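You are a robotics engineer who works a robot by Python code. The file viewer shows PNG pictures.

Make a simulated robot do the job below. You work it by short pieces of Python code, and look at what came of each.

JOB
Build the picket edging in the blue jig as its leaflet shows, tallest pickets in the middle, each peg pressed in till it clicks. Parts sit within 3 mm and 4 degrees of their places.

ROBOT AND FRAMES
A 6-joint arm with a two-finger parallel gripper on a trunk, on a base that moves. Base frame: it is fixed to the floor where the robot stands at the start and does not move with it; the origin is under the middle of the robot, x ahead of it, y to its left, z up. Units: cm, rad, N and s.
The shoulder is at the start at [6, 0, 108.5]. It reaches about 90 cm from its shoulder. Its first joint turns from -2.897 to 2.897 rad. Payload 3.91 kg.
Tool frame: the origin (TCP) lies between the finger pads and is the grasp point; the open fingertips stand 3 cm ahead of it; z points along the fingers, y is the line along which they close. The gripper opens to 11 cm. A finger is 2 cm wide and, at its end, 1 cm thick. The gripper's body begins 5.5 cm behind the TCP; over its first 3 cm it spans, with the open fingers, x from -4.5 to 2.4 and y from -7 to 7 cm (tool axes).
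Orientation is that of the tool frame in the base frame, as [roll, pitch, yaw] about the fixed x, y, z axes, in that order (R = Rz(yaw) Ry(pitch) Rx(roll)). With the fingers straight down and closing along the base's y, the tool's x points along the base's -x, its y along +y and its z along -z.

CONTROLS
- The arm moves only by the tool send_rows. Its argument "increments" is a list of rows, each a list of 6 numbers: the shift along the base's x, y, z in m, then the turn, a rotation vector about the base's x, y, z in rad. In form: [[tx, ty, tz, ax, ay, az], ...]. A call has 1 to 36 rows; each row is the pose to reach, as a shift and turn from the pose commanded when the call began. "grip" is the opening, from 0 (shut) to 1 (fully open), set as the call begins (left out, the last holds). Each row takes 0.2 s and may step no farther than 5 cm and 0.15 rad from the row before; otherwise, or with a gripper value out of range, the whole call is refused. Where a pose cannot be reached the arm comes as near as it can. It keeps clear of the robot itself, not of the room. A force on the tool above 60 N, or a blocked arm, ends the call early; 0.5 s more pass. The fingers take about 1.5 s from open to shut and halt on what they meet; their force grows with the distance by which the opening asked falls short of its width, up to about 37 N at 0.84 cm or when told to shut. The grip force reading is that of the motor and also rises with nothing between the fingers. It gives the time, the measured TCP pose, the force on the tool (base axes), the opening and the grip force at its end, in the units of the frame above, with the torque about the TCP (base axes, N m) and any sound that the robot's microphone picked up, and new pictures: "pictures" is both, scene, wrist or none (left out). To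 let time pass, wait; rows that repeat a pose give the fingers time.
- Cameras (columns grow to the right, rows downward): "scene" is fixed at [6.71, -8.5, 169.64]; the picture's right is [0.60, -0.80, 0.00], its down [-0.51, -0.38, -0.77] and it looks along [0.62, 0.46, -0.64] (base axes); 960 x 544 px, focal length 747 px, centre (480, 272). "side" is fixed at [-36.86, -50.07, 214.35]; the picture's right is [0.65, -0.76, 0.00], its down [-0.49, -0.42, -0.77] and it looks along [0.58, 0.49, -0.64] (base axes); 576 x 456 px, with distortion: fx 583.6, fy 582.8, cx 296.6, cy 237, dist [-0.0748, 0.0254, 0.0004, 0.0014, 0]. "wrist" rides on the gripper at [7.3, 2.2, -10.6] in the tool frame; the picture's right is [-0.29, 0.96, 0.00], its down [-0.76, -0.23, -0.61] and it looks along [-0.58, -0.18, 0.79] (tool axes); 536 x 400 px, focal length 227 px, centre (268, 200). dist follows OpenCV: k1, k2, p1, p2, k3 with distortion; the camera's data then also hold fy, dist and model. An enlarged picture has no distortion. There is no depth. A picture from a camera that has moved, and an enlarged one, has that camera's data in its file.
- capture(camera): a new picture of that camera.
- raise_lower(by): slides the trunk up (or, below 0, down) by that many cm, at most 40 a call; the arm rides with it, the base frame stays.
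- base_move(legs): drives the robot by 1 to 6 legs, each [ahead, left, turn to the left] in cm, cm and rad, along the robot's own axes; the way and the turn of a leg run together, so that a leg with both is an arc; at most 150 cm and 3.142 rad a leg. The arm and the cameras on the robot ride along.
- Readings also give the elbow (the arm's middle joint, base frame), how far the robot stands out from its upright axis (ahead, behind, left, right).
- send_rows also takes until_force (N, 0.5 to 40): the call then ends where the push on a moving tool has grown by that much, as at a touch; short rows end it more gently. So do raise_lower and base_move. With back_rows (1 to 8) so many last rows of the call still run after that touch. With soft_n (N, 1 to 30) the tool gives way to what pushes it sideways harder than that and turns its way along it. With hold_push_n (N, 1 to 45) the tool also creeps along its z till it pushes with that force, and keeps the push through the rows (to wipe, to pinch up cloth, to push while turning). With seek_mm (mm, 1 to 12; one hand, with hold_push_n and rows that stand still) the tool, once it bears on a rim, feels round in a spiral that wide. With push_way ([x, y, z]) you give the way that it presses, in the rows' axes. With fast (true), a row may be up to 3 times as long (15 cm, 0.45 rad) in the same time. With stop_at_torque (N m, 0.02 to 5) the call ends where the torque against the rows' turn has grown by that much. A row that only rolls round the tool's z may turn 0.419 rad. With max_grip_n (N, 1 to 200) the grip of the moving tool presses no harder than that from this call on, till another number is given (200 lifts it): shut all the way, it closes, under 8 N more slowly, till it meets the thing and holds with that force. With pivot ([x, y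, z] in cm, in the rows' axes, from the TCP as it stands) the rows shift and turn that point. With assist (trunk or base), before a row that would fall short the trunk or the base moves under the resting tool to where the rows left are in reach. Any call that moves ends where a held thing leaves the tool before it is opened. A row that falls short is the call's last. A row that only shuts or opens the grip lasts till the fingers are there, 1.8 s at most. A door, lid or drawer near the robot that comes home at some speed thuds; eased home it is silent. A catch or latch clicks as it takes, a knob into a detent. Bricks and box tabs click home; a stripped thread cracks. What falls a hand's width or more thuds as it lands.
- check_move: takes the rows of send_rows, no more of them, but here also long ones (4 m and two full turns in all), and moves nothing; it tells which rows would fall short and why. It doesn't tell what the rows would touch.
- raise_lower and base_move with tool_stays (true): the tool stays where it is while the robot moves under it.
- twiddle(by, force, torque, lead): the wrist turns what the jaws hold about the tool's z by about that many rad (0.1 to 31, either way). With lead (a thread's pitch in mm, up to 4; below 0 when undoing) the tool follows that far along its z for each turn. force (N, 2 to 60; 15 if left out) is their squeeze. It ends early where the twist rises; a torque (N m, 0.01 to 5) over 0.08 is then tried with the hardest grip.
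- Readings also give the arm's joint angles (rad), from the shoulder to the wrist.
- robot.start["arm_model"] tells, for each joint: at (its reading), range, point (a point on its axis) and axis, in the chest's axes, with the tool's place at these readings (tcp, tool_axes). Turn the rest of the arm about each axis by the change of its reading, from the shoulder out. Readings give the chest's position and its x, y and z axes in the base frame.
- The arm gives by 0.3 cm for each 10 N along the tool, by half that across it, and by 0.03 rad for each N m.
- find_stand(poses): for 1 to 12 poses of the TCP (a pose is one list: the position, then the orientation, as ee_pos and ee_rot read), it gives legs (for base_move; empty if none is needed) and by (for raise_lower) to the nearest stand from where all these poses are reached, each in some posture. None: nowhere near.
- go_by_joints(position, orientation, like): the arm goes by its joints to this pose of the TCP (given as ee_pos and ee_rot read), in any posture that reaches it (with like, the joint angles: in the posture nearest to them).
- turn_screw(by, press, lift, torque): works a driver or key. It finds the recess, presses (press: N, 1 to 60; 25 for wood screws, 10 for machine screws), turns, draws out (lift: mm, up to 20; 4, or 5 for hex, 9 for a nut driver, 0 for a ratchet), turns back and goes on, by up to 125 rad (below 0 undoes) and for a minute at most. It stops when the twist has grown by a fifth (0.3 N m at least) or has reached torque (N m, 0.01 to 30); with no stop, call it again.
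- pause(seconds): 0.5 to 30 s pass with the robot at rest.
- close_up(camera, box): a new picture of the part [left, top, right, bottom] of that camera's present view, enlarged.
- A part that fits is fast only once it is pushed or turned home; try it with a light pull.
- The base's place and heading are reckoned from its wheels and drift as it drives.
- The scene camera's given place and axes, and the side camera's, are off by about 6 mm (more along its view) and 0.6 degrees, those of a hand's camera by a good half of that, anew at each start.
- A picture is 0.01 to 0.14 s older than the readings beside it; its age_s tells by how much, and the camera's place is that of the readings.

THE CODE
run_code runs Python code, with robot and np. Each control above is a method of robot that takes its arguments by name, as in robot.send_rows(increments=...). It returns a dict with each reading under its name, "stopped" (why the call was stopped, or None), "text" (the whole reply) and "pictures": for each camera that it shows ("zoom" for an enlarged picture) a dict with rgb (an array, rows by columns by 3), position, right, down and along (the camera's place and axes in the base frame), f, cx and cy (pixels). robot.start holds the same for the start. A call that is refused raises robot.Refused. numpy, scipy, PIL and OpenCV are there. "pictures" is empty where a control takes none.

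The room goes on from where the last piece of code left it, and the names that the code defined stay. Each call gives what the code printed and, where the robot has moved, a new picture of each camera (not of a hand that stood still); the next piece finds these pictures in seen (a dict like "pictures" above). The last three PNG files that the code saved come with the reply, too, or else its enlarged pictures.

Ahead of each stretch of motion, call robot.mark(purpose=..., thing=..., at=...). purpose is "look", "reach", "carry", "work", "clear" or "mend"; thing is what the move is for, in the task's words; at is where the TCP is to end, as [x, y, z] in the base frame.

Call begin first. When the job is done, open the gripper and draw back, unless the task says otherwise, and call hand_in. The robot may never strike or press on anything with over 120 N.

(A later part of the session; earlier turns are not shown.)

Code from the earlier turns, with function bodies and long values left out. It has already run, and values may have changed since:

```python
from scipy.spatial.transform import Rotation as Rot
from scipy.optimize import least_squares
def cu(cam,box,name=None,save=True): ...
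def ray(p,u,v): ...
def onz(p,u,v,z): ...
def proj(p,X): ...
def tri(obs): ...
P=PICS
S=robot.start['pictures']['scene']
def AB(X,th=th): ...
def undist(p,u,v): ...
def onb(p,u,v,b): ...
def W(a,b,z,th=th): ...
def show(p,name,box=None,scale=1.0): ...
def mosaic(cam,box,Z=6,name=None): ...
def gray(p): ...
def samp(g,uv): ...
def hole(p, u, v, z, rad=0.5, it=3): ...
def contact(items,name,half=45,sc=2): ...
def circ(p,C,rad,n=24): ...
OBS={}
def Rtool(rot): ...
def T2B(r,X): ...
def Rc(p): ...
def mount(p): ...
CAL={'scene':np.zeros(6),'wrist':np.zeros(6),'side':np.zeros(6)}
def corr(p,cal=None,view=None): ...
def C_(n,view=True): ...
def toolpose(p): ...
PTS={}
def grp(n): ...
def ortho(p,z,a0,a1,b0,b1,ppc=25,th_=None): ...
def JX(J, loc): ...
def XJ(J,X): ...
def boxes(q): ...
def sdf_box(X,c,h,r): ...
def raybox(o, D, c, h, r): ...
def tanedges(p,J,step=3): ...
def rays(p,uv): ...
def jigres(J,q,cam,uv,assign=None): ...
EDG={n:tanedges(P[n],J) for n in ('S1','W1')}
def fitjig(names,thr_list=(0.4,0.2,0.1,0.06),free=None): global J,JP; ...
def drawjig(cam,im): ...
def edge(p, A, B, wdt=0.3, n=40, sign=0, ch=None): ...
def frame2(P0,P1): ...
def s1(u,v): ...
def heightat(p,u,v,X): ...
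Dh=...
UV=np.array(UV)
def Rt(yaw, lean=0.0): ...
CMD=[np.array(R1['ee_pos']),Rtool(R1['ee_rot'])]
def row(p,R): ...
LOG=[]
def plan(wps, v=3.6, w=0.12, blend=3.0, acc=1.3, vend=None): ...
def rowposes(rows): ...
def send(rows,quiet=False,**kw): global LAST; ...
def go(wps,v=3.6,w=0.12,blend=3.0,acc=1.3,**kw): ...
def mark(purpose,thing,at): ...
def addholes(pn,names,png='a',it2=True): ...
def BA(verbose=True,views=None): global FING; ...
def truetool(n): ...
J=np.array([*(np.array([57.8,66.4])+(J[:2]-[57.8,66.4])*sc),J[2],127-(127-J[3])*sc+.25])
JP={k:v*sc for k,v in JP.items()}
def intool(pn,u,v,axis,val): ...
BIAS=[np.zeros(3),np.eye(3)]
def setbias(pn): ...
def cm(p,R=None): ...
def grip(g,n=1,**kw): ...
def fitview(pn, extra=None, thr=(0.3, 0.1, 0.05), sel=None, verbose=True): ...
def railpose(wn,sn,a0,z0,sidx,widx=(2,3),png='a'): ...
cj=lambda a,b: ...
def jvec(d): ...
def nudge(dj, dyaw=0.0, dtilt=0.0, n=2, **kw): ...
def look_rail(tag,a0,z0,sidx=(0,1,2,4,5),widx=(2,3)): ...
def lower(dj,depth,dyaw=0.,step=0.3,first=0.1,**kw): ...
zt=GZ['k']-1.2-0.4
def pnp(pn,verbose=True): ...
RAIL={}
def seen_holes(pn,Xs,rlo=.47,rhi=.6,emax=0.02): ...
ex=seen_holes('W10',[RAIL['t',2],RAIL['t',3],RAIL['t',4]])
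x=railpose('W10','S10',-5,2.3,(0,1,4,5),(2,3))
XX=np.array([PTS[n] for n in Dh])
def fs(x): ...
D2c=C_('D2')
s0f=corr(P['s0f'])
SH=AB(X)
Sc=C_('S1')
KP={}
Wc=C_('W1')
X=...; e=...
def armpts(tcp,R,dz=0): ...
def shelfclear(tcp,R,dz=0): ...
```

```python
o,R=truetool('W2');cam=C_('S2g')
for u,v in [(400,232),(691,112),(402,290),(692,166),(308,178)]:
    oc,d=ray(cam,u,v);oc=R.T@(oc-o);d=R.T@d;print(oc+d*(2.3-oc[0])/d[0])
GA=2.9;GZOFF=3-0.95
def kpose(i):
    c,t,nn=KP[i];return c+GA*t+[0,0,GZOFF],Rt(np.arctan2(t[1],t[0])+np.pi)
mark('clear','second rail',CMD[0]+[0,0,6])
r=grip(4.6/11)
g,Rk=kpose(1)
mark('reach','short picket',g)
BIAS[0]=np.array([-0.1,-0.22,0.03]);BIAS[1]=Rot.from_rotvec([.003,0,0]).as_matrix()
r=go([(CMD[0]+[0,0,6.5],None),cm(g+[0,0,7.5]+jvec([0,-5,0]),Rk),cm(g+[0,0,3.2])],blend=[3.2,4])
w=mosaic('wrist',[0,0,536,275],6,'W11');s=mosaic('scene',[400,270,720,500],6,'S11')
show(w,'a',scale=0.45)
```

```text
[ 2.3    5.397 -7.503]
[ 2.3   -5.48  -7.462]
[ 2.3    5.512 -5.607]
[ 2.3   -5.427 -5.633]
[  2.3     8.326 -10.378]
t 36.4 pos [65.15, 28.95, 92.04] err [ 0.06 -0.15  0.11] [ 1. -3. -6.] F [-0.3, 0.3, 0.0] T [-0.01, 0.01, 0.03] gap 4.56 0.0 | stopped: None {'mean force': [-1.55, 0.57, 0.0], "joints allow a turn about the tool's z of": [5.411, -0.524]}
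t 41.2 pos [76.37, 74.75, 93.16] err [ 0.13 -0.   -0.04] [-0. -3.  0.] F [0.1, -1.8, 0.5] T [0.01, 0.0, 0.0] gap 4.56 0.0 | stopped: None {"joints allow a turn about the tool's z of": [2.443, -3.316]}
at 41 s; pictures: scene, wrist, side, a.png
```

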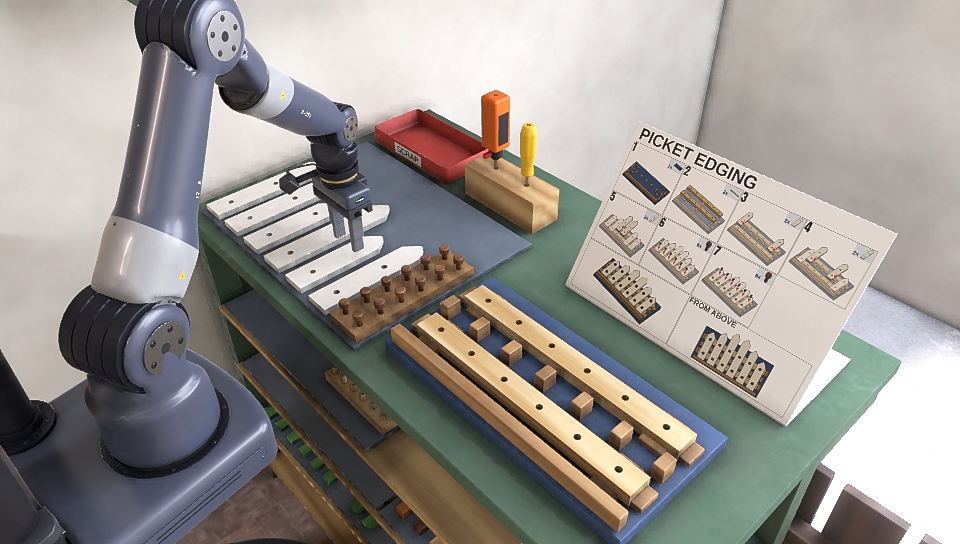

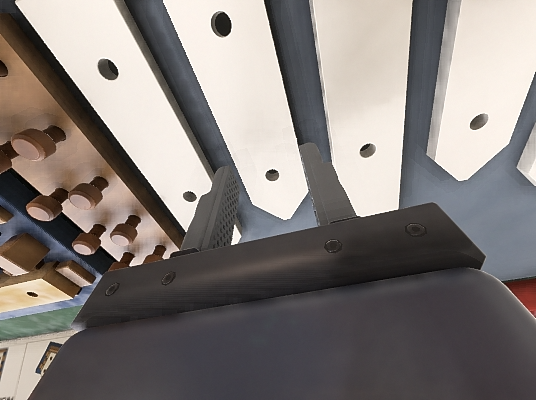

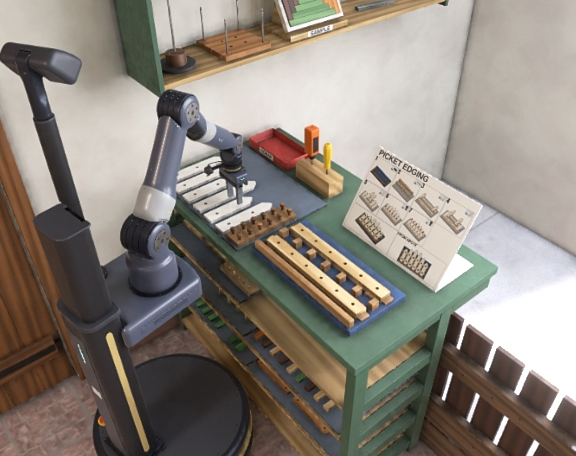

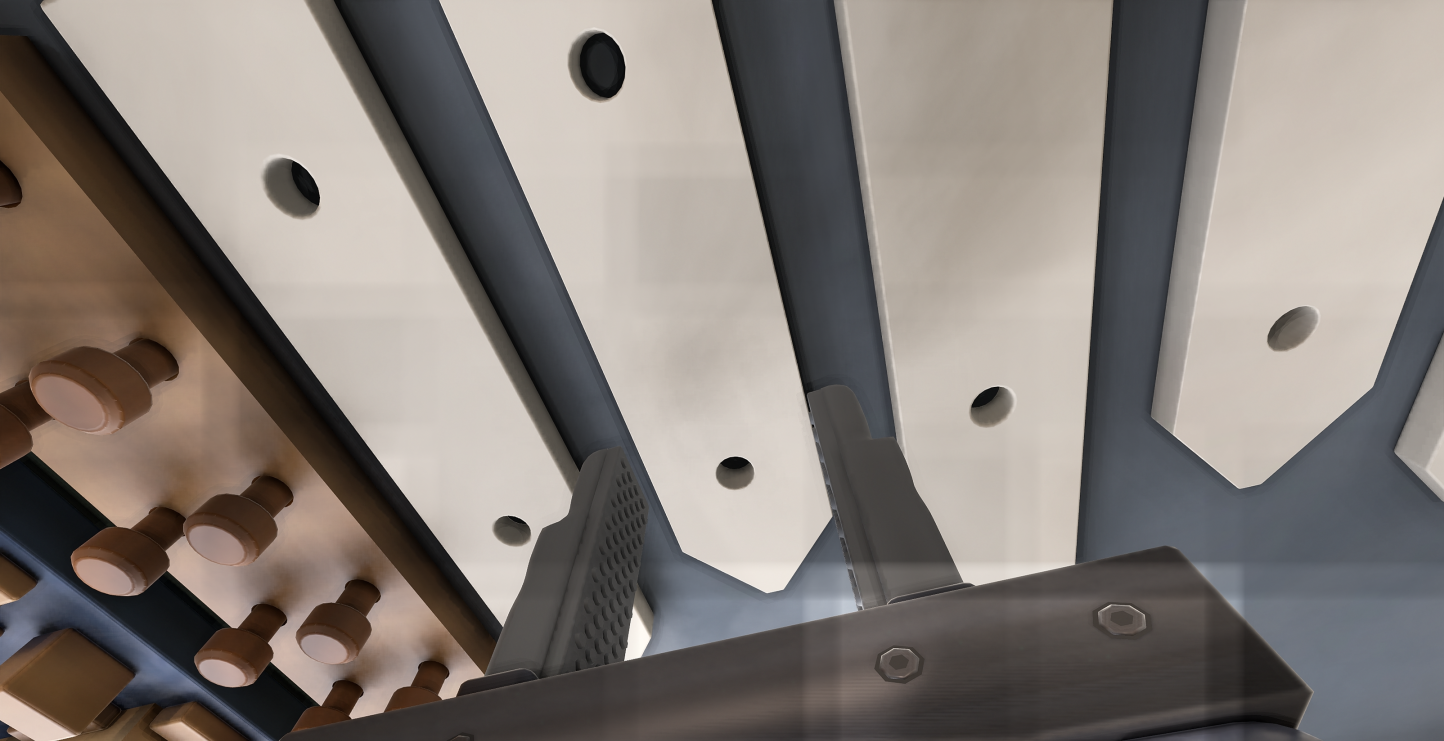

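```python
Sc=C_('S11')
for k,a in (('f',-5),('t',5)):
    for i in range(6):
        X=JX(J,[a,7*(i-2.5),2.2]);uv,rad,e,C=hole(Sc,*proj(Sc,X),X[2]);RAIL[k,i]=C;print(k,i,XJ(J,C)-[a,7*(i-2.5),2.2],round(rad,3))
addholes('W11',['k0f','k0t','k1f','k1t','k2t','k3t'])
pnp('W11');setbias('W11');o,R=truetool('W11');print(o-g,Rot.from_matrix(R@Rk.T).as_rotvec()*1000)
assert np.linalg.norm((o-g)[:2])<0.6
r=go([cm(g+[0,0,2.4],Rk),cm(g)],v=0.9,acc=0.6,blend=0.4,grip=6.2/11)
w=mosaic('wrist',[60,0,536,275],6,'W12')
addholes('W12',['k0f','k1f','k1t','k2t','k3t'],png=None)
pnp('W12');setbias('W12');o,R=truetool('W12');print(R.T@(KP[1][0]-o),R.T@KP[1][1])
```

```text
f 0 [ 0.062 -0.059  0.   ] 0.534
f 1 [ 0.059 -0.066  0.   ] 0.532
f 2 [ 0.054 -0.071  0.   ] 0.532
f 3 [ 0.051 -0.077  0.   ] 0.531
f 4 [ 0.051 -0.082  0.   ] 0.533
f 5 [ 0.047 -0.086  0.   ] 0.533
t 0 [ 0.053 -0.046  0.   ] 0.533
t 1 [ 0.032 -0.051  0.   ] 0.533
t 2 [ 0.012 -0.058  0.   ] 0.532
t 3 [-0.008 -0.061  0.   ] 0.532
t 4 [-0.026 -0.063  0.   ] 0.534
t 5 [-0.045 -0.065  0.   ] 0.533
W11 k0f [ 0.02 -0.  ] 0.605 0.008 False
W11 k0t [0.007 0.005] 0.61 0.005 False
W11 k1f [ 0.006 -0.01 ] 0.573 0.005 True
W11 k1t [-0.009  0.004] 0.572 0.004 True
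W11 k2t [ 0.001 -0.022] 0.598 0.011 True
W11 k3t [-0.018 -0.039] 0.566 0.008 True
W11 ['k1f', 'k1t', 'k2t', 'k3t'] view [-0.011  0.01   0.027] [ 0.42  -0.531  0.231] rms mm 0.054
bias [ 0.116 -0.049 -0.083] [ 0.451 -3.101  1.318]
[0.216 0.171 3.087] [-2.549 -3.103  1.313]
t 42.9 pos [76.06, 74.41, 90.04] err [ 0.03 -0.17 -0.07] [-3. -4.  2.] F [0.3, 0.0, 0.2] T [0.01, 0.02, -0.01] gap 6.16 0.0 | stopped: None {"joints allow a turn about the tool's z of": [2.443, -3.316]}
W12 k0f [-0.006  0.142] 0.603 0.009 False
W12 k1f [-0.036  0.077] 0.57 0.004 True
W12 k1t [-0.142  0.121] 0.569 0.006 True
W12 k2t [-0.161  0.031] 0.595 0.008 True
W12 k3t [-0.203 -0.068] 0.565 0.008 True
W12 ['k1f', 'k1t', 'k2t', 'k3t'] view [ 0.037 -0.07   0.138] [ 1.196 -1.115 -0.788] rms mm 0.048
bias [-0.069 -0.193  0.006] [-2.54  -4.646  2.744]
[2.749 0.186 2.132] [-1.    -0.001  0.002]
at 43 s; pictures: scene, wrist, side, a.png
```

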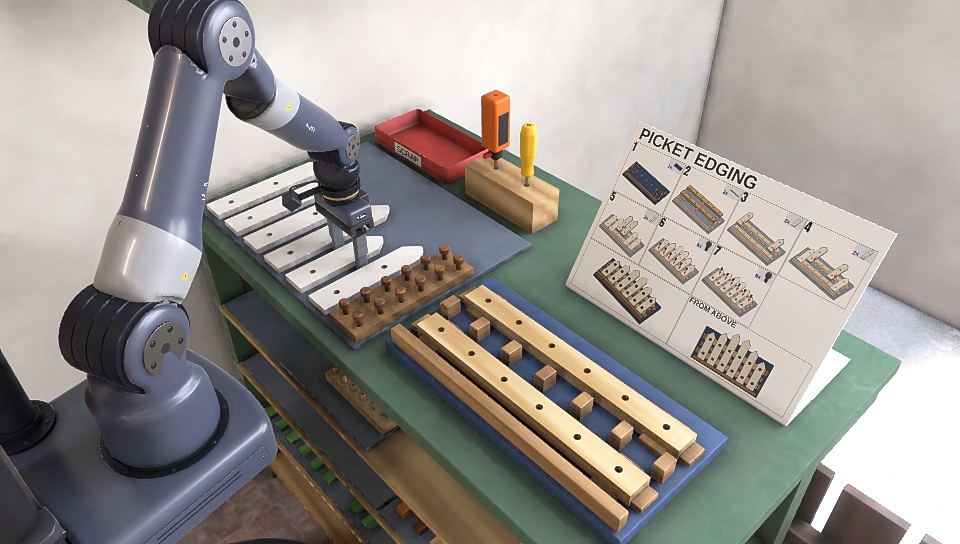

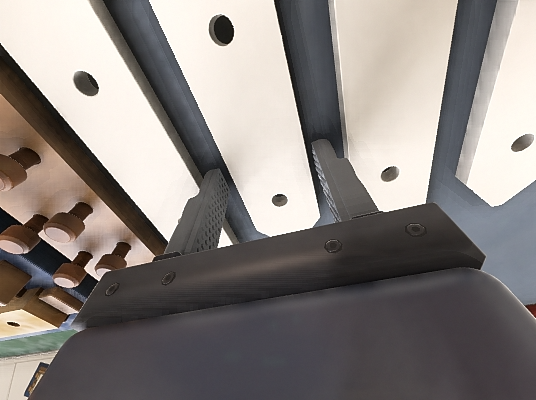

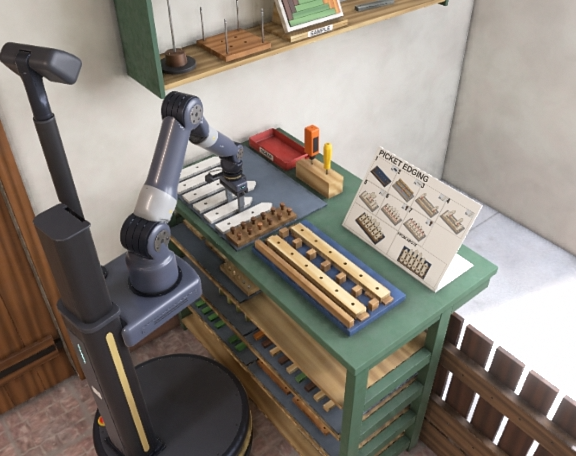

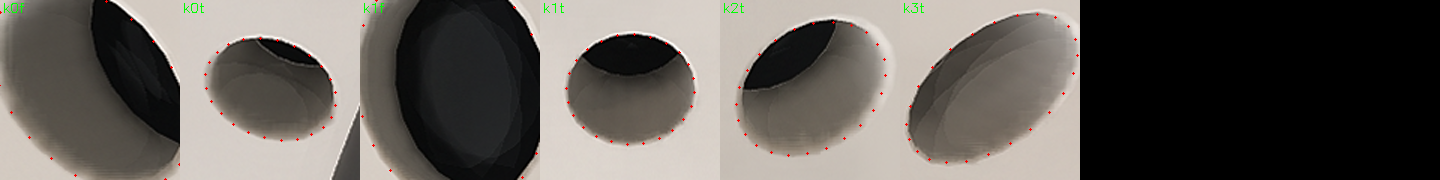

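```python
RK=Rt(J[2]+np.pi)
def slot(i):
    c=(RAIL['f',i]+RAIL['t',i])/2+[0,0,1.2];return c
def carry_k(i,name,ga,gz,lift=5.8,via=None,bias=None):
    tg=slot(i)+jvec([ga,0,gz]);mark('carry',name,tg)
    up=CMD[0]+[0,0,lift]
    BIAS[0]=np.array([0.0,-0.25,0.03]) if bias is None else np.array(bias);BIAS[1]=Rot.from_rotvec([.002,0,-.002]).as_matrix()
    wps=([(up,None)] if via is None else via)+[cm(tg+[0,0,3.6],RK),cm(tg+[0,0,1.0])]
    return go(wps,blend=[3.0]*(len(wps)-2)+[2.0])
r=grip(0.0);assert 4.7<r['finger_gap']<5.2
r=carry_k(0,'short picket',2.75,2.13)
w=mosaic('wrist',[0,0,536,275],6,'W13');s=mosaic('scene',[560,380,720,520],6,'S13')
show(w,'a',scale=0.45);show(s,'b')
```

```text
t 43.9 pos [76.08, 74.45, 90.09] err [ 0.05 -0.13 -0.02] [-6. -4.  4.] F [0.0, 0.6, 0.0] T [0.02, 0.02, 0.01] gap 4.9 36.7 | stopped: None {'mean force': [0.33, 0.08, 0.09], "joints allow a turn about the tool's z of": [2.443, -3.316]}
t 49.5 pos [69.8, 11.32, 94.72] err [ 0.17 -0.09 -0.12] [-3. -0. -3.] F [-0.3, 0.2, 0.0] T [0.0, -0.01, -0.01] gap 4.9 36.2 | stopped: None {"joints allow a turn about the tool's z of": [3.665, -2.094]}
at 50 s; pictures: scene, wrist, side, a.png, b.png
```

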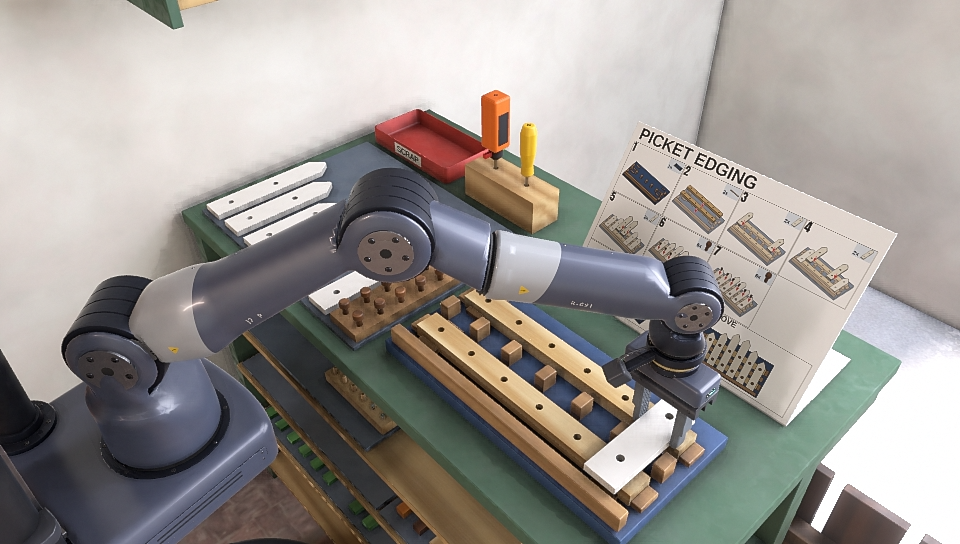

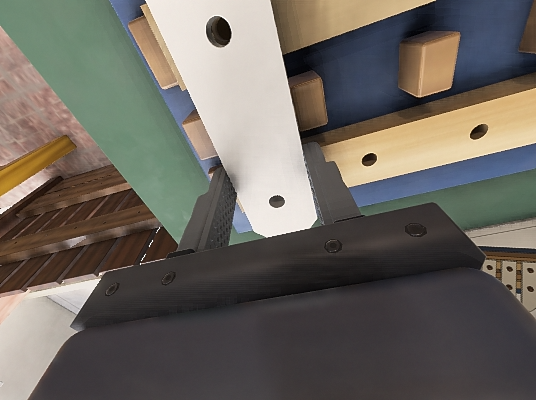

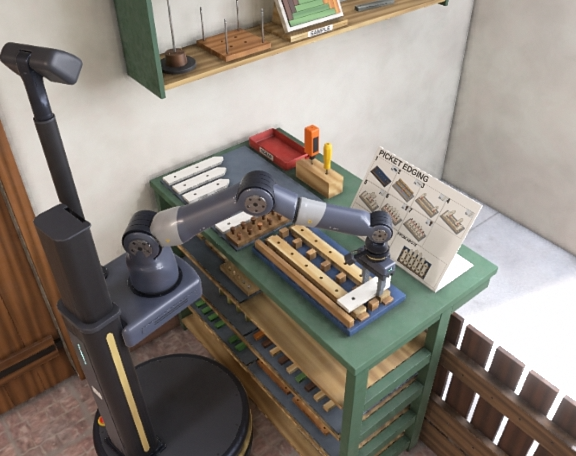

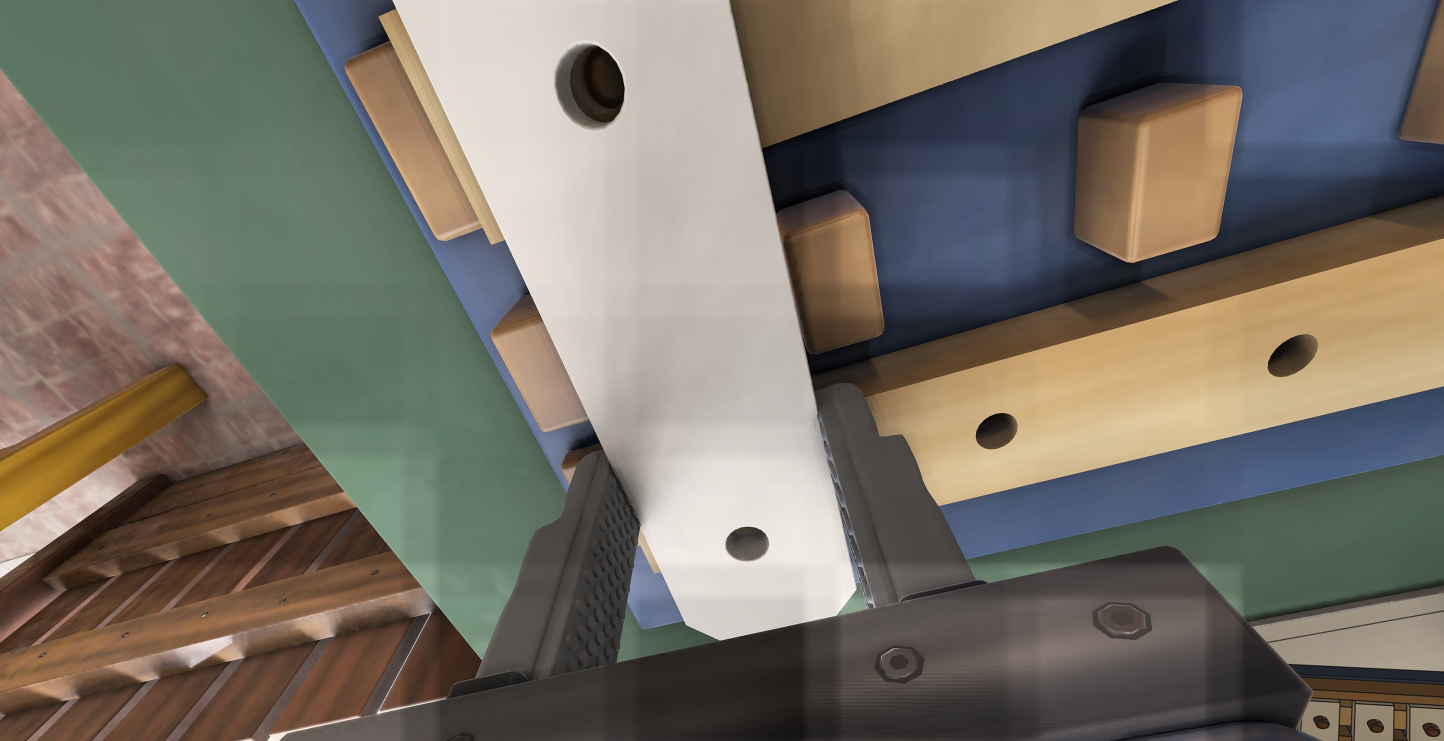

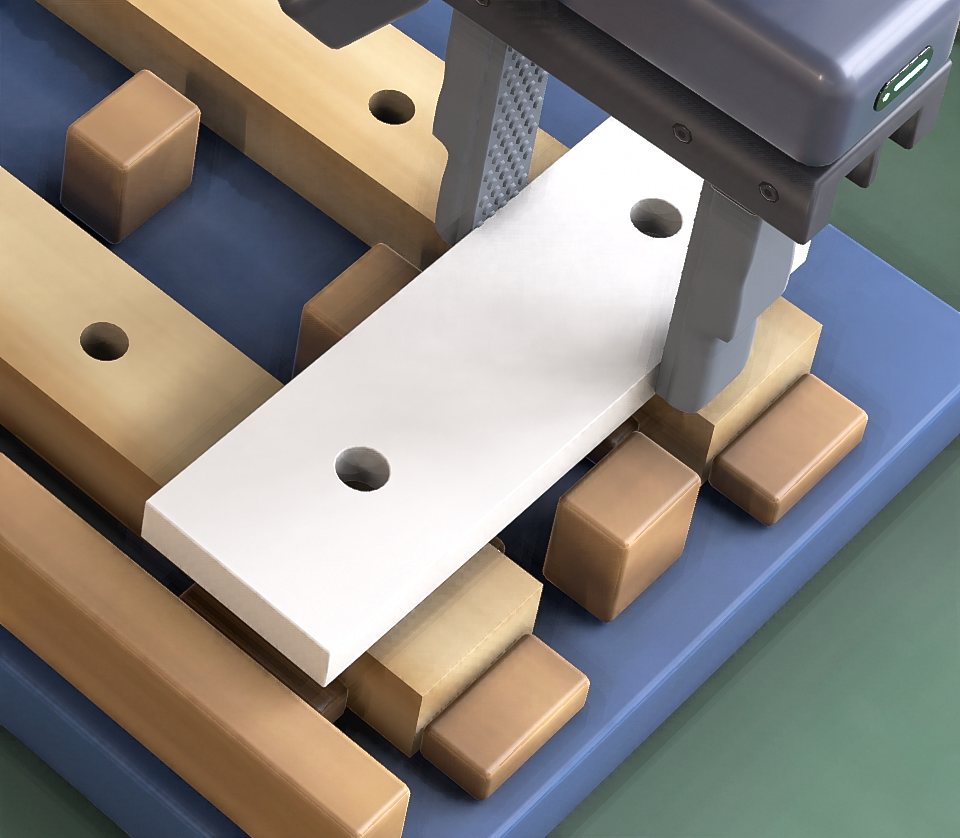

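```python
def pickpose(wn,sn,i,h,png='a'):
    obs=[];items=[]
    c0=XJ(J,slot(i))
    for pn in (wn,sn):
        cam=C_(pn)
        for s in (-5,5):
            X=JX(J,c0+[s,0,h]);uv=proj(cam,X)
            for _ in range(2): uv,rad,e,C=hole(cam,*uv,X[2],0.56)
            items.append((cam,uv,circ(cam,C,rad),pn+str(s)))
            if e<0.02 and .5<rad<.63: obs.append((cam,s,uv))
            else: print('skip',pn,s,rad,e)
    def f(x):
        o=[]
        for cam,s,uv in obs:
            X=JX(J,c0+[x[0]+s,x[1]+x[3]*s,x[2]+x[4]*s]);o.append((proj(cam,X)-uv)*((X-cam['position'])@cam['along'])/cam['f'])
        return np.concatenate(o+[[x[4]*0.5]])
    res=least_squares(f,[0,0,h,0,0]);x=res.x
    d=XJ(J,RAIL['t',i])-XJ(J,RAIL['f',i]);x[3]-=d[1]/d[0]
    print('picket off a,b,h',x[:3],'yaw,pitch mrad',x[3:]*1000,'rms',res.fun.std().round(4),'n',len(obs))
    if png: contact(items,png,half=110,sc=0.8)
    return x
def loc_jig(pn,keys):
    ex=seen_holes(pn,[RAIL[k] for k in keys]);print('rail holes',len(ex));fitview(pn,extra=ex,thr=(0.25,0.08,0.04));setbias(pn)
    TRUE.append((len(LOG)-1,pn))
TRUE=[]
loc_jig('W13',[('t',1),('t',2)]);x=pickpose('W13','S13',0,1.0)
# joint-level look at the errors
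AM=robot.start['arm_model'];JI=[0,1,3,4,5,6]
CHR=Rot.from_euler('z',-0.0101).as_matrix();CHP=np.array([25.48,64.2,108.5])
def fk(q):
    p=np.array(AM['tcp'],float);R=np.array(AM['tool_axes']).T
    for k,j in list(enumerate(JI))[::-1]:
        ax=np.array(AM['axis'][j]);Q=Rot.from_rotvec(ax/np.linalg.norm(ax)*(q[k]-AM['at'][j])).as_matrix();c=np.array(AM['point'][j]);p=c+Q@(p-c);R=Q@R
    return CHP+CHR@p,CHR@R
def ik(p,R,q0):
    def f(q):
        a,b=fk(q);return np.concatenate([a-p,30*Rot.from_matrix(b@R.T).as_rotvec()])
    return least_squares(f,q0).x
for pn in ['W2','W3','W4','W5','W7','W8','W9','W11','W12','W13']:
    k=[i for i,l in enumerate(LOG) if np.allclose(l[2]['ee_pos'],P[pn]['ee_pos'])][0]
    q0=P[pn]['q'][JI];qc=ik(LOG[k][0],LOG[k][1],q0);qt=ik(*truetool(pn),q0)
    qp=ik(LOG[k-1][0],LOG[k-1][1],np.array(LOG[k-1][2]['joint angles'])[JI]) if k else qc
    print(pn,'err',((qt-qc)*1000).round(1),'read',((q0-qc)*1000).round(1),'move',((qc-qp)*1000).round(0))
```

```text
rail holes 2
W13 view [-0.013 -0.074  0.093] [-0.2   -0.947  1.777] n 936 [127, 104, 311, 159, 0, 0, 0, 0, 171, 64] med 0.0024
bias [ 0.134 -0.221 -0.143] [-2.833 -0.383 -3.699]
picket off a,b,h [0.146 0.067 0.86 ] yaw,pitch mrad [-10.511  -0.867] rms 0.0019 n 4
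W2 err [ 5.4 -4.5  9.1  6.8 -5.1 -3.5] read [ 5.6 -7.7  8.8  5.5 -3.1 -5.7] move [0. 0. 0. 0. 0. 0.]
W3 err [  4.6 -10.   18.7   4.  -11.8  -8. ] read [  5.4 -12.4  18.2   4.  -10.5  -9.8] move [ -7. 110. -16.  -7. -93.   6.]
W4 err [  3.8   5.9 -12.2   1.8   8.   -1.3] read [ 2.3  1.3 -4.5  4.   2.6 -2. ] move [ 872. -234.  369.    1. -137. -877.]
W5 err [  1.9   3.9 -10.8   0.7   9.3   1.8] read [ 2.2 -0.7 -5.1  4.   5.2 -0.2] move [  2.   0.  11.  -0. -11. -13.]
W7 err [ 2.4 -4.8  8.  -2.5 -0.9 -5.7] read [  2.2 -10.6  10.9  -2.3  -1.4  -6.6] move [-786.  442. -935.  437.  377.  756.]
W8 err [ 6.4  4.4 -6.2  2.9  7.6  0.9] read [ 3.2 -0.6 -0.7  4.3  4.5  2.2] move [ 1036.  -528.   988.  -117.   -18. -1098.]
W9 err [ 5.3  2.5 -6.6  3.6  8.7  2.6] read [ 2.5 -1.5 -2.8  4.9  8.3  2.5] move [-3.  8. -5.  1. -4.  2.]
W11 err [ 1.5  2.3 -1.1 -0.4 -4.4 -2.5] read [ 2.2 -0.5 -0.2  1.3 -2.9 -6. ] move [-1174.  -226.   323.  -336.  -429.  2895.]
W12 err [ 2.2 -3.6  7.2 -5.  -7.6 -1.4] read [ 2.2 -5.3  7.1 -4.8 -6.8 -2.6] move [  4.  59.  17.   4. -73.  -5.]
W13 err [ -0.1   9.6 -15.   -1.4   2.8   4.1] read [-1.2  3.  -4.7 -1.3  0.1  4.3] move [ 1174.   395.  -969.    -2.   569. -1180.]
at 50 s; pictures: a.png
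```

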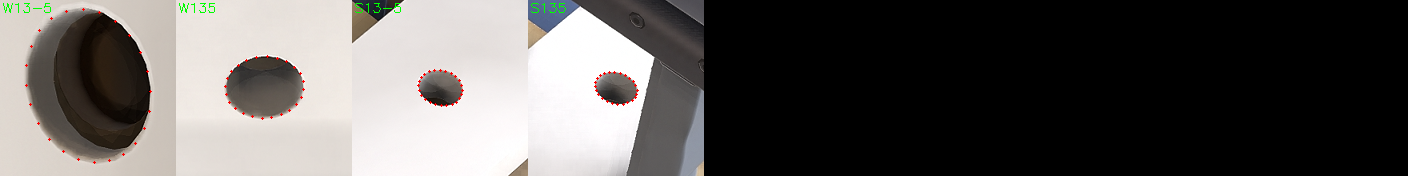

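```python
def shrink(d,k=0.04): return np.sign(d)*max(abs(d)-k,abs(d)*0.6)
def fixcmd(r,bz=0.03):
    if r['stopped']: CMD[0]=CMD[0].copy();CMD[0][2]=max(CMD[0][2],r['ee_pos'][2]-bz)
def kcorr(x,ga=2.8): return [shrink(-x[0]),shrink(-x[1]+0.015+(-x[3])*ga)],-x[3]
d,dy=kcorr(x)
r=lower(d,x[2]+0.03,dyaw=dy,until_force=4,step=0.25,first=0.03);fixcmd(r)
def look_k(tag,i,h,keys):
    w=mosaic('wrist',[120,0,536,260],6,'W'+tag)
    uv=proj(corr(dict(S,cam='scene')),slot(i));s=mosaic('scene',[uv[0]-80,uv[1]-45,uv[0]+80,uv[1]+45],6,'S'+tag)
    loc_jig('W'+tag,keys);return pickpose('W'+tag,'S'+tag,i,h)
x=look_k('14',0,0,[('t',1),('t',2)])
```

```text
t 50.9 pos [69.69, 11.29, 93.97] err [ 0.17 -0.12  0.02] [-4.  0. -3.] F [0.1, 0.1, -0.5] T [-0.03, 0.0, -0.04] gap 4.9 36.7 | stopped: None {"joints allow a turn about the tool's z of": [3.665, -2.094]}
rail holes 2
W14 view [-0.001 -0.012  0.143] [-0.852 -0.848  0.111] n 955 [144, 161, 224, 117, 0, 0, 0, 0, 244, 65] med 0.0021
bias [ 0.004 -0.101  0.006] [-2.324 -0.574 -5.189]
picket off a,b,h [-0.11   0.125  0.125] yaw,pitch mrad [-1.55  -0.867] rms 0.0012 n 4
at 51 s; pictures: scene, wrist, side, a.png
```

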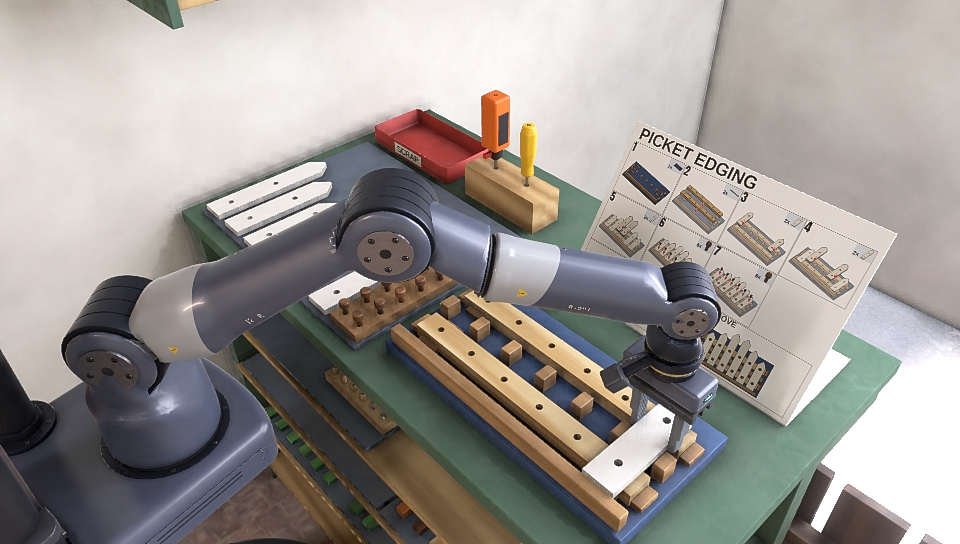

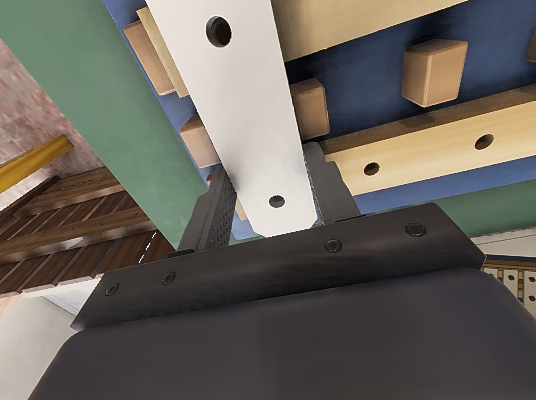

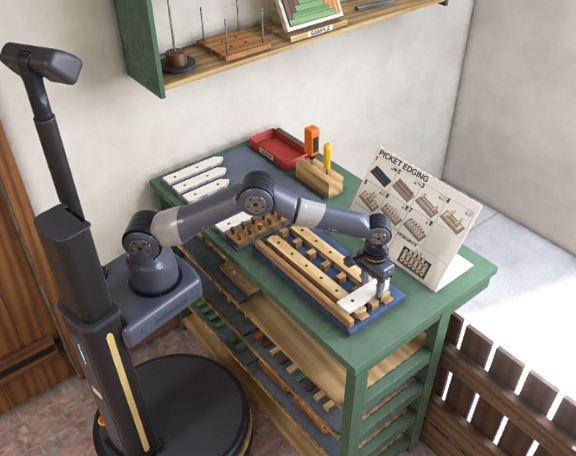

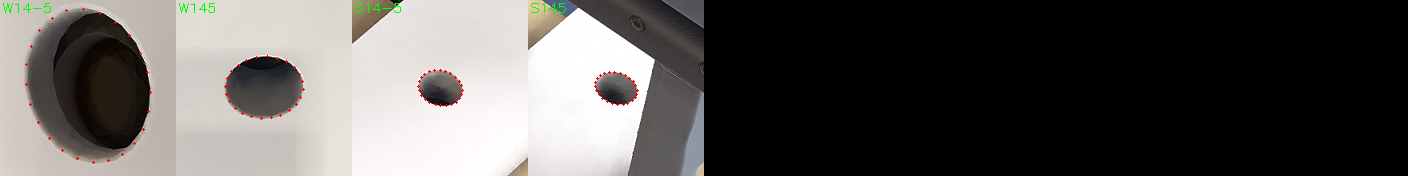

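```python
def finish_k(x,ga=2.8,press=0.06,k=1.0):
    d=np.array([-x[0]*k,(-x[1]+0.01)*k-x[3]*ga,0]);rv=[0,0,-x[3]]
    return send([[*(jvec(d)/100),*rv],[*(jvec(d+[0,0,-x[2]-press])/100),*rv]])
r=finish_k(x,k=0.85)
x=look_k('15',0,0,[('t',1),('t',2)])
```

```text
t 51.6 pos [69.78, 11.43, 93.86] err [0.18 0.12 0.1 ] [-2.  1.  4.] F [0.4, -0.7, 0.0] T [-0.03, -0.03, 0.01] gap 4.9 37.1 | stopped: None {"joints allow a turn about the tool's z of": [3.665, -2.094]}
rail holes 2
W15 view [-0.045 -0.201  0.129] [-0.111  0.647  0.292] n 969 [168, 63, 354, 112, 0, 0, 0, 0, 209, 63] med 0.0027
bias [ 0.024 -0.1    0.091] [-1.05  -0.117  1.679]
picket off a,b,h [0.005 0.016 0.024] yaw,pitch mrad [ 7.071 -1.692] rms 0.0014 n 4
at 52 s; pictures: scene, wrist, side, a.png
```

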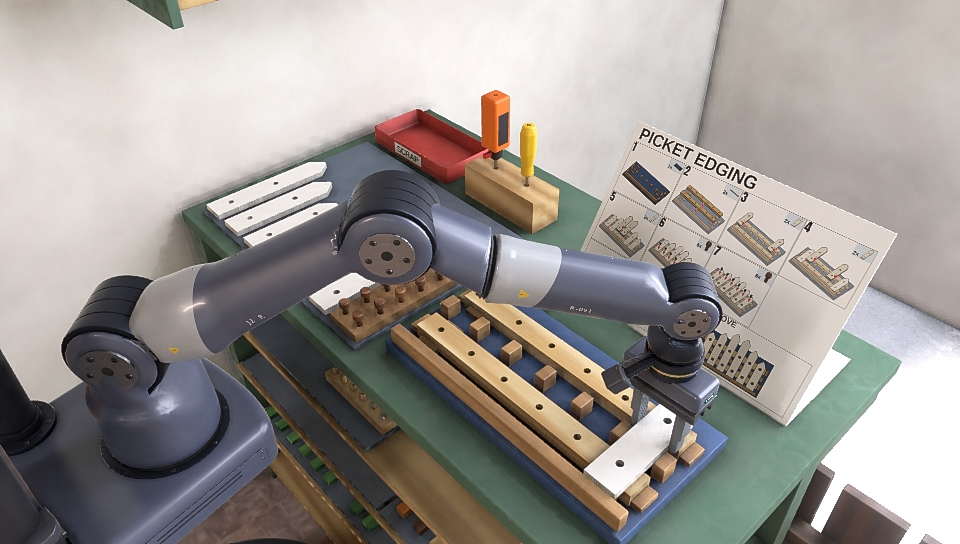

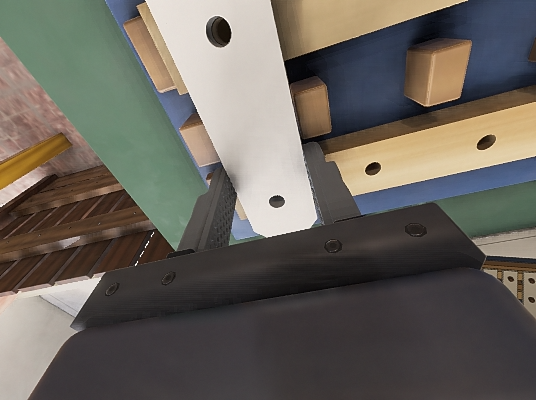

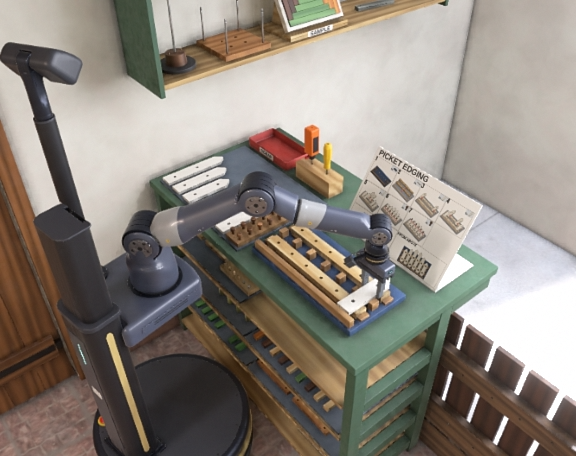

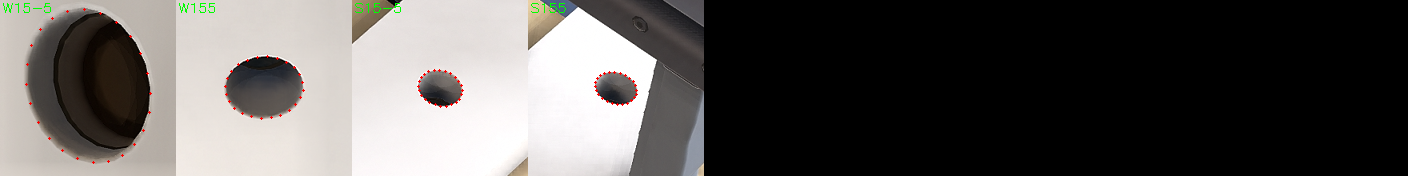

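```python
def plan(wps,v=3.8,w=0.12,blend=3.0,acc=1.3,dec=0.3):
    Ps=[CMD[0]]+[np.array(p,float) for p,_ in wps];Rs=[CMD[1]]
    for _,R in wps: Rs.append(Rs[-1] if R is None else R)
    Q=np.array([np.concatenate([p,Rot.from_matrix(R@CMD[1].T).as_rotvec()*v/w]) for p,R in zip(Ps,Rs)])
    pts=[Q[0]]
    for i in range(1,len(Q)-1):
        d0,d1=Q[i]-Q[i-1],Q[i+1]-Q[i];l0,l1=np.linalg.norm(d0[:3])+1e-9,np.linalg.norm(d1[:3])+1e-9
        bl=blend[i-1] if np.ndim(blend) else blend
        b0,b1=bl if np.ndim(bl) else (bl,bl)
        A=Q[i]-d0*min(b0/l0,0.6 if i==1 else 0.5);B=Q[i]+d1*min(b1/l1,0.6 if i==len(Q)-2 else 0.5)
        for t in np.linspace(0,1,12): pts.append((1-t)**2*A+2*t*(1-t)*Q[i]+t*t*B)
    pts.append(Q[-1]);pts=np.array(pts);d=np.diff(pts,axis=0)
    s=np.concatenate([[0],np.cumsum(np.maximum(np.linalg.norm(d[:,:3],axis=1),np.linalg.norm(d[:,3:],axis=1))+1e-9)]);L=s[-1]
    for n in range(1,37):
        k=n-1-np.arange(n)
        st=np.minimum(np.minimum((np.arange(n)+.5)*acc,0.12+dec*k**1.3),v)
        if st.sum()>=L: break
    else: raise ValueError('too long')
    ss=np.cumsum(st)*L/st.sum();out=np.stack([np.interp(ss,s,pts[:,k]) for k in range(6)],1)
    return [[*((o[:3]-CMD[0])/100),*(o[3:]*w/v)] for o in out],Ps[-1],Rs[-1]
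def go(wps,v=3.8,w=0.12,blend=3.0,acc=1.3,dec=0.3,**kw):
    if isinstance(blend,list): blend=np.array([b if np.ndim(b) else (b,b) for b in blend],float)
    rows,_,_=plan(wps,v,w,blend,acc,dec);return send(rows,**kw)
GZOFF=3-0.88
def reach_k(i,name,h=6.5,via=None):
    g,Rk=kpose(i);mark('reach',name,g)
    BIAS[0]=np.array([-0.03,-0.15,0.0]);BIAS[1]=Rot.from_rotvec([-.001,-.003,.001]).as_matrix()
    up=CMD[0].copy();up[2]=97.6
    wps=[(up,None)]+([] if via is None else via)+[cm(g+[0,0,h],Rk),cm(g)]
    r=go(wps,blend=[(2.2,5)]+[6]*(len(wps)-3)+[(5,h-3.0)],grip=6.2/11)
    return r
def check_k(tag,i,names):
    w=mosaic('wrist',[60,0,536,260],6,'W'+tag)
    cam=C_('W'+tag)
    for X,uv in seen_holes('W'+tag,[PTS[n] for n in names],0.5,0.63,0.02):
        OBS['W'+tag,[n for n in names if PTS[n] is X][0]]=uv
    pnp('W'+tag);setbias('W'+tag);o,R=truetool('W'+tag);c=R.T@(KP[i][0]-o);print('picket in tool',c,R.T@KP[i][1]);return c
mark('clear','short picket',CMD[0]+[0,0,4])
r=grip(6.2/11)
r=reach_k(3,'second short picket',h=6.5,via=[(W(61,70,97.6),None)])
c=check_k('16',3,['k3f','k3t','k2f','k2t','k4t','k5t'])
```

```text
t 52.2 pos [69.79, 11.43, 93.87] err [0.19 0.12 0.11] [-2.  1.  4.] F [-0.6, -0.3, -0.4] T [0.0, 0.02, 0.0] gap 6.17 0.1 | stopped: None {'mean force': [-0.17, -0.04, -0.05], "joints allow a turn about the tool's z of": [3.665, -2.094]}
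t 59.0 pos [79.12, 89.15, 90.18] err [ 0.2  -0.07  0.08] [-3.  1.  1.] F [-0.5, 0.1, 0.5] T [0.0, -0.01, 0.01] gap 6.17 0.0 | stopped: None {"joints allow a turn about the tool's z of": [2.269, -3.665]}
W16 ['k3f', 'k3t', 'k2f', 'k4t', 'k5t'] view [-0.066 -0.057 -0.017] [ 0.065 -0.438 -0.42 ] rms mm 0.044
bias [-0.053 -0.084  0.036] [-2.204 -0.234 -0.556]
picket in tool [ 2.86  -0.061  2.163] [-1.     0.002 -0.002]
at 59 s; pictures: scene, wrist, side, 756_zoom.png, 757_zoom.png, 758_zoom.png
```

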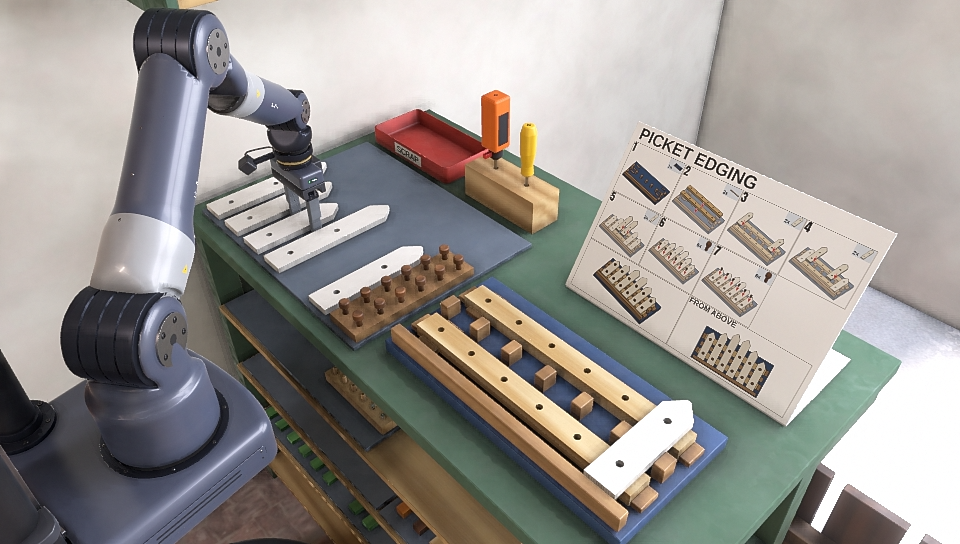

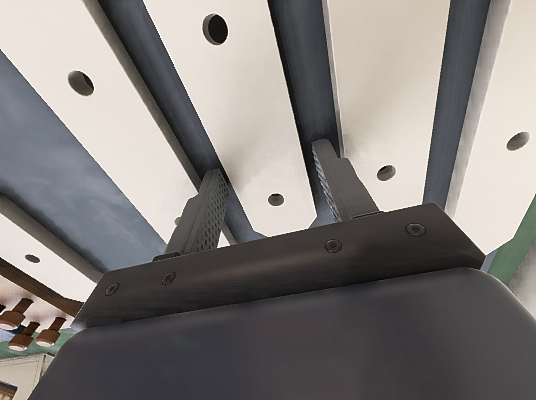

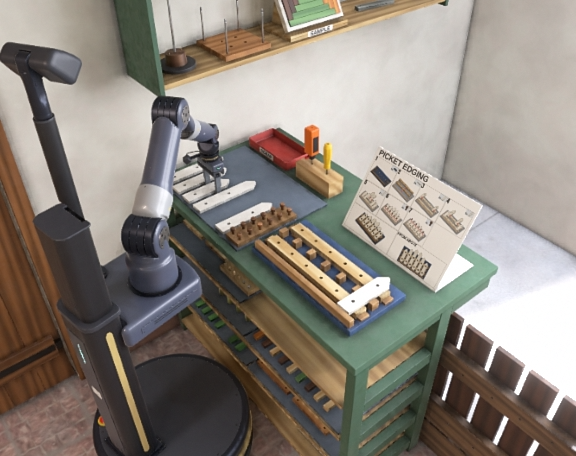

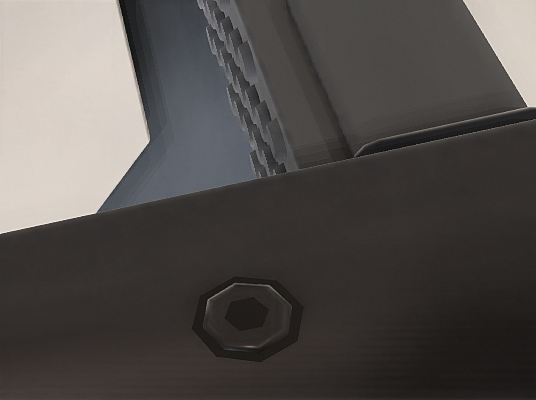

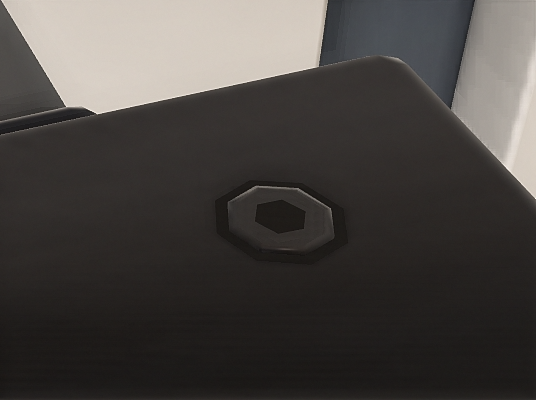

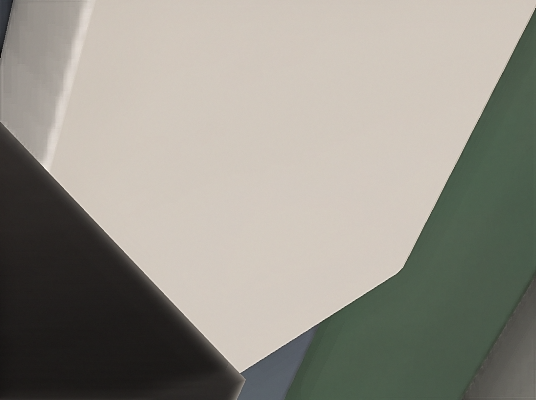

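```python
def carry_k(i,name,ga,gz,lift=5.8,via=None,bias=(0.0,-0.17,0.0)):
    tg=slot(i)+jvec([ga,0,gz]);mark('carry',name,tg)
    up=CMD[0]+[0,0,lift]
    BIAS[0]=np.array(bias);BIAS[1]=Rot.from_rotvec([-.001,0,-.008]).as_matrix()
    wps=([(up,None)] if via is None else via)+[cm(tg+[0,0,4.0],RK),cm(tg+[0,0,0.95])]
    return go(wps,blend=[(3.2,4.0)]*(len(wps)-2)+[(4.0,1.7)])
def rest_holes(sn,i):
    cam=C_(sn);out=[]
    for k in 'ft':
        X=RAIL[k,i]+[0,0,1.2];uv=proj(cam,X)
        for _ in range(2): uv,rad,e,C=hole(cam,*uv,X[2],0.56)
        out.append((XJ(J,C)-XJ(J,X))[:2])
    return out
s=mosaic('scene',[560,390,720,480],6,'S16');print('slot0 rest',rest_holes('S16',0))
r=grip(0.0);assert 4.7<r['finger_gap']<5.2
r=carry_k(5,'second short picket',c[0],c[2])
x=look_k('17',5,0.95,[('t',4),('f',4),('t',3)])
```

```text
slot0 rest [array([-0.015, -0.028]), array([-0.014,  0.043])]
t 60.3 pos [79.14, 89.19, 90.2] err [ 0.22 -0.03  0.1 ] [-5.  2.  1.] F [-0.5, -0.3, 1.6] T [0.01, 0.21, -0.01] gap 4.89 37.2 | stopped: None {'mean force': [-0.09, 0.02, 0.47], "joints allow a turn about the tool's z of": [2.269, -3.665]}
t 64.9 pos [76.19, 45.62, 94.84] err [ 0.09 -0.08 -0.01] [-2. -2. -2.] F [-0.2, 0.4, -0.1] T [0.01, 0.02, 0.0] gap 4.89 36.8 | stopped: None {"joints allow a turn about the tool's z of": [3.142, -2.793]}
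rail holes 0
W17 view [-0.145 -0.066  0.104] [ 2.089 -0.068  0.268] n 522 [0, 0, 0, 0, 115, 144, 132, 0, 0, 0, 0, 0, 0, 0, 68, 63] med 0.0012
bias [ 0.008 -0.241  0.022] [ 1.068 -1.472 -3.076]
skip S17 5 0.5946768686607063 0.029064004706996494
picket off a,b,h [-0.017 -0.097  0.956] yaw,pitch mrad [8.798 5.948] rms 0.0045 n 3
at 65 s; pictures: scene, wrist, side, a.png
```

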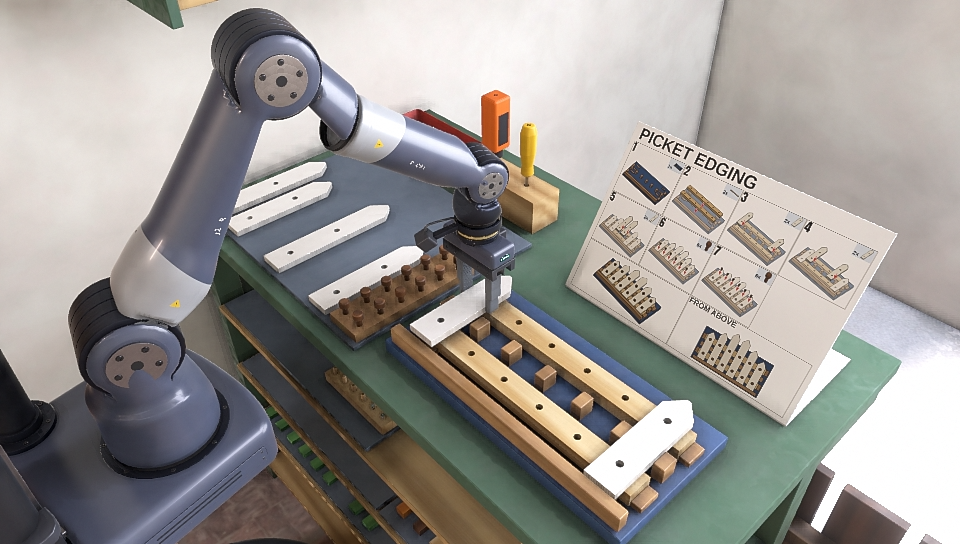

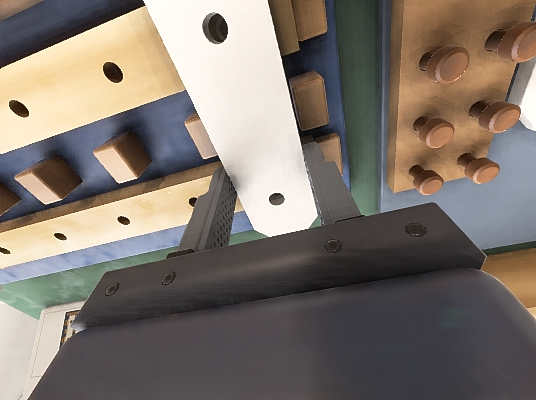

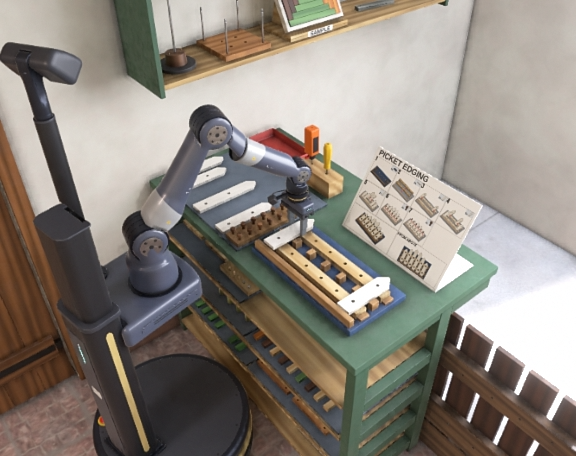

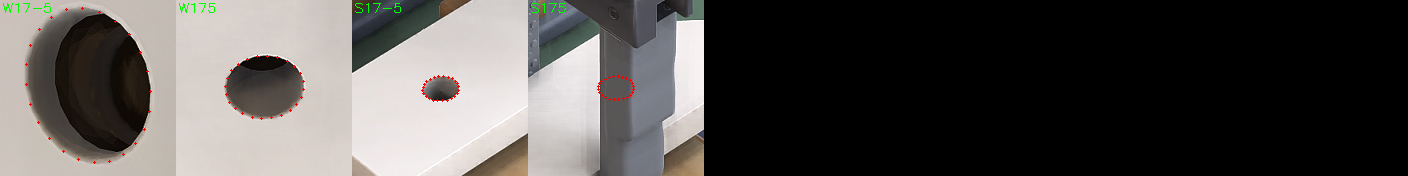

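```python
def look_k(tag,i,h,keys):
    EDG.pop('W'+tag,None)
    w=mosaic('wrist',[0,0,536,260],6,'W'+tag)
    uv=proj(corr(dict(S,cam='scene')),slot(i));s=mosaic('scene',[uv[0]-80,uv[1]-45,uv[0]+80,uv[1]+45],6,'S'+tag)
    loc_jig('W'+tag,keys);return pickpose('W'+tag,'S'+tag,i,h)
x=look_k('17',5,0.95,[('f',3),('f',4),('t',3),('t',2)])
```

```text
rail holes 4
W17 view [-0.14  -0.068  0.099] [2.812 0.892 0.041] n 1012 [0, 0, 54, 191, 185, 123, 166, 130, 0, 0, 0, 0, 0, 0, 31, 132] med 0.003
bias [ 0.012 -0.244  0.018] [ 1.79  -0.51  -3.302]
skip S17 5 0.7792483602345495 0.02274056942038838
picket off a,b,h [-0.016 -0.097  0.953] yaw,pitch mrad [8.744 5.488] rms 0.005 n 3
at 65 s; pictures: a.png
```

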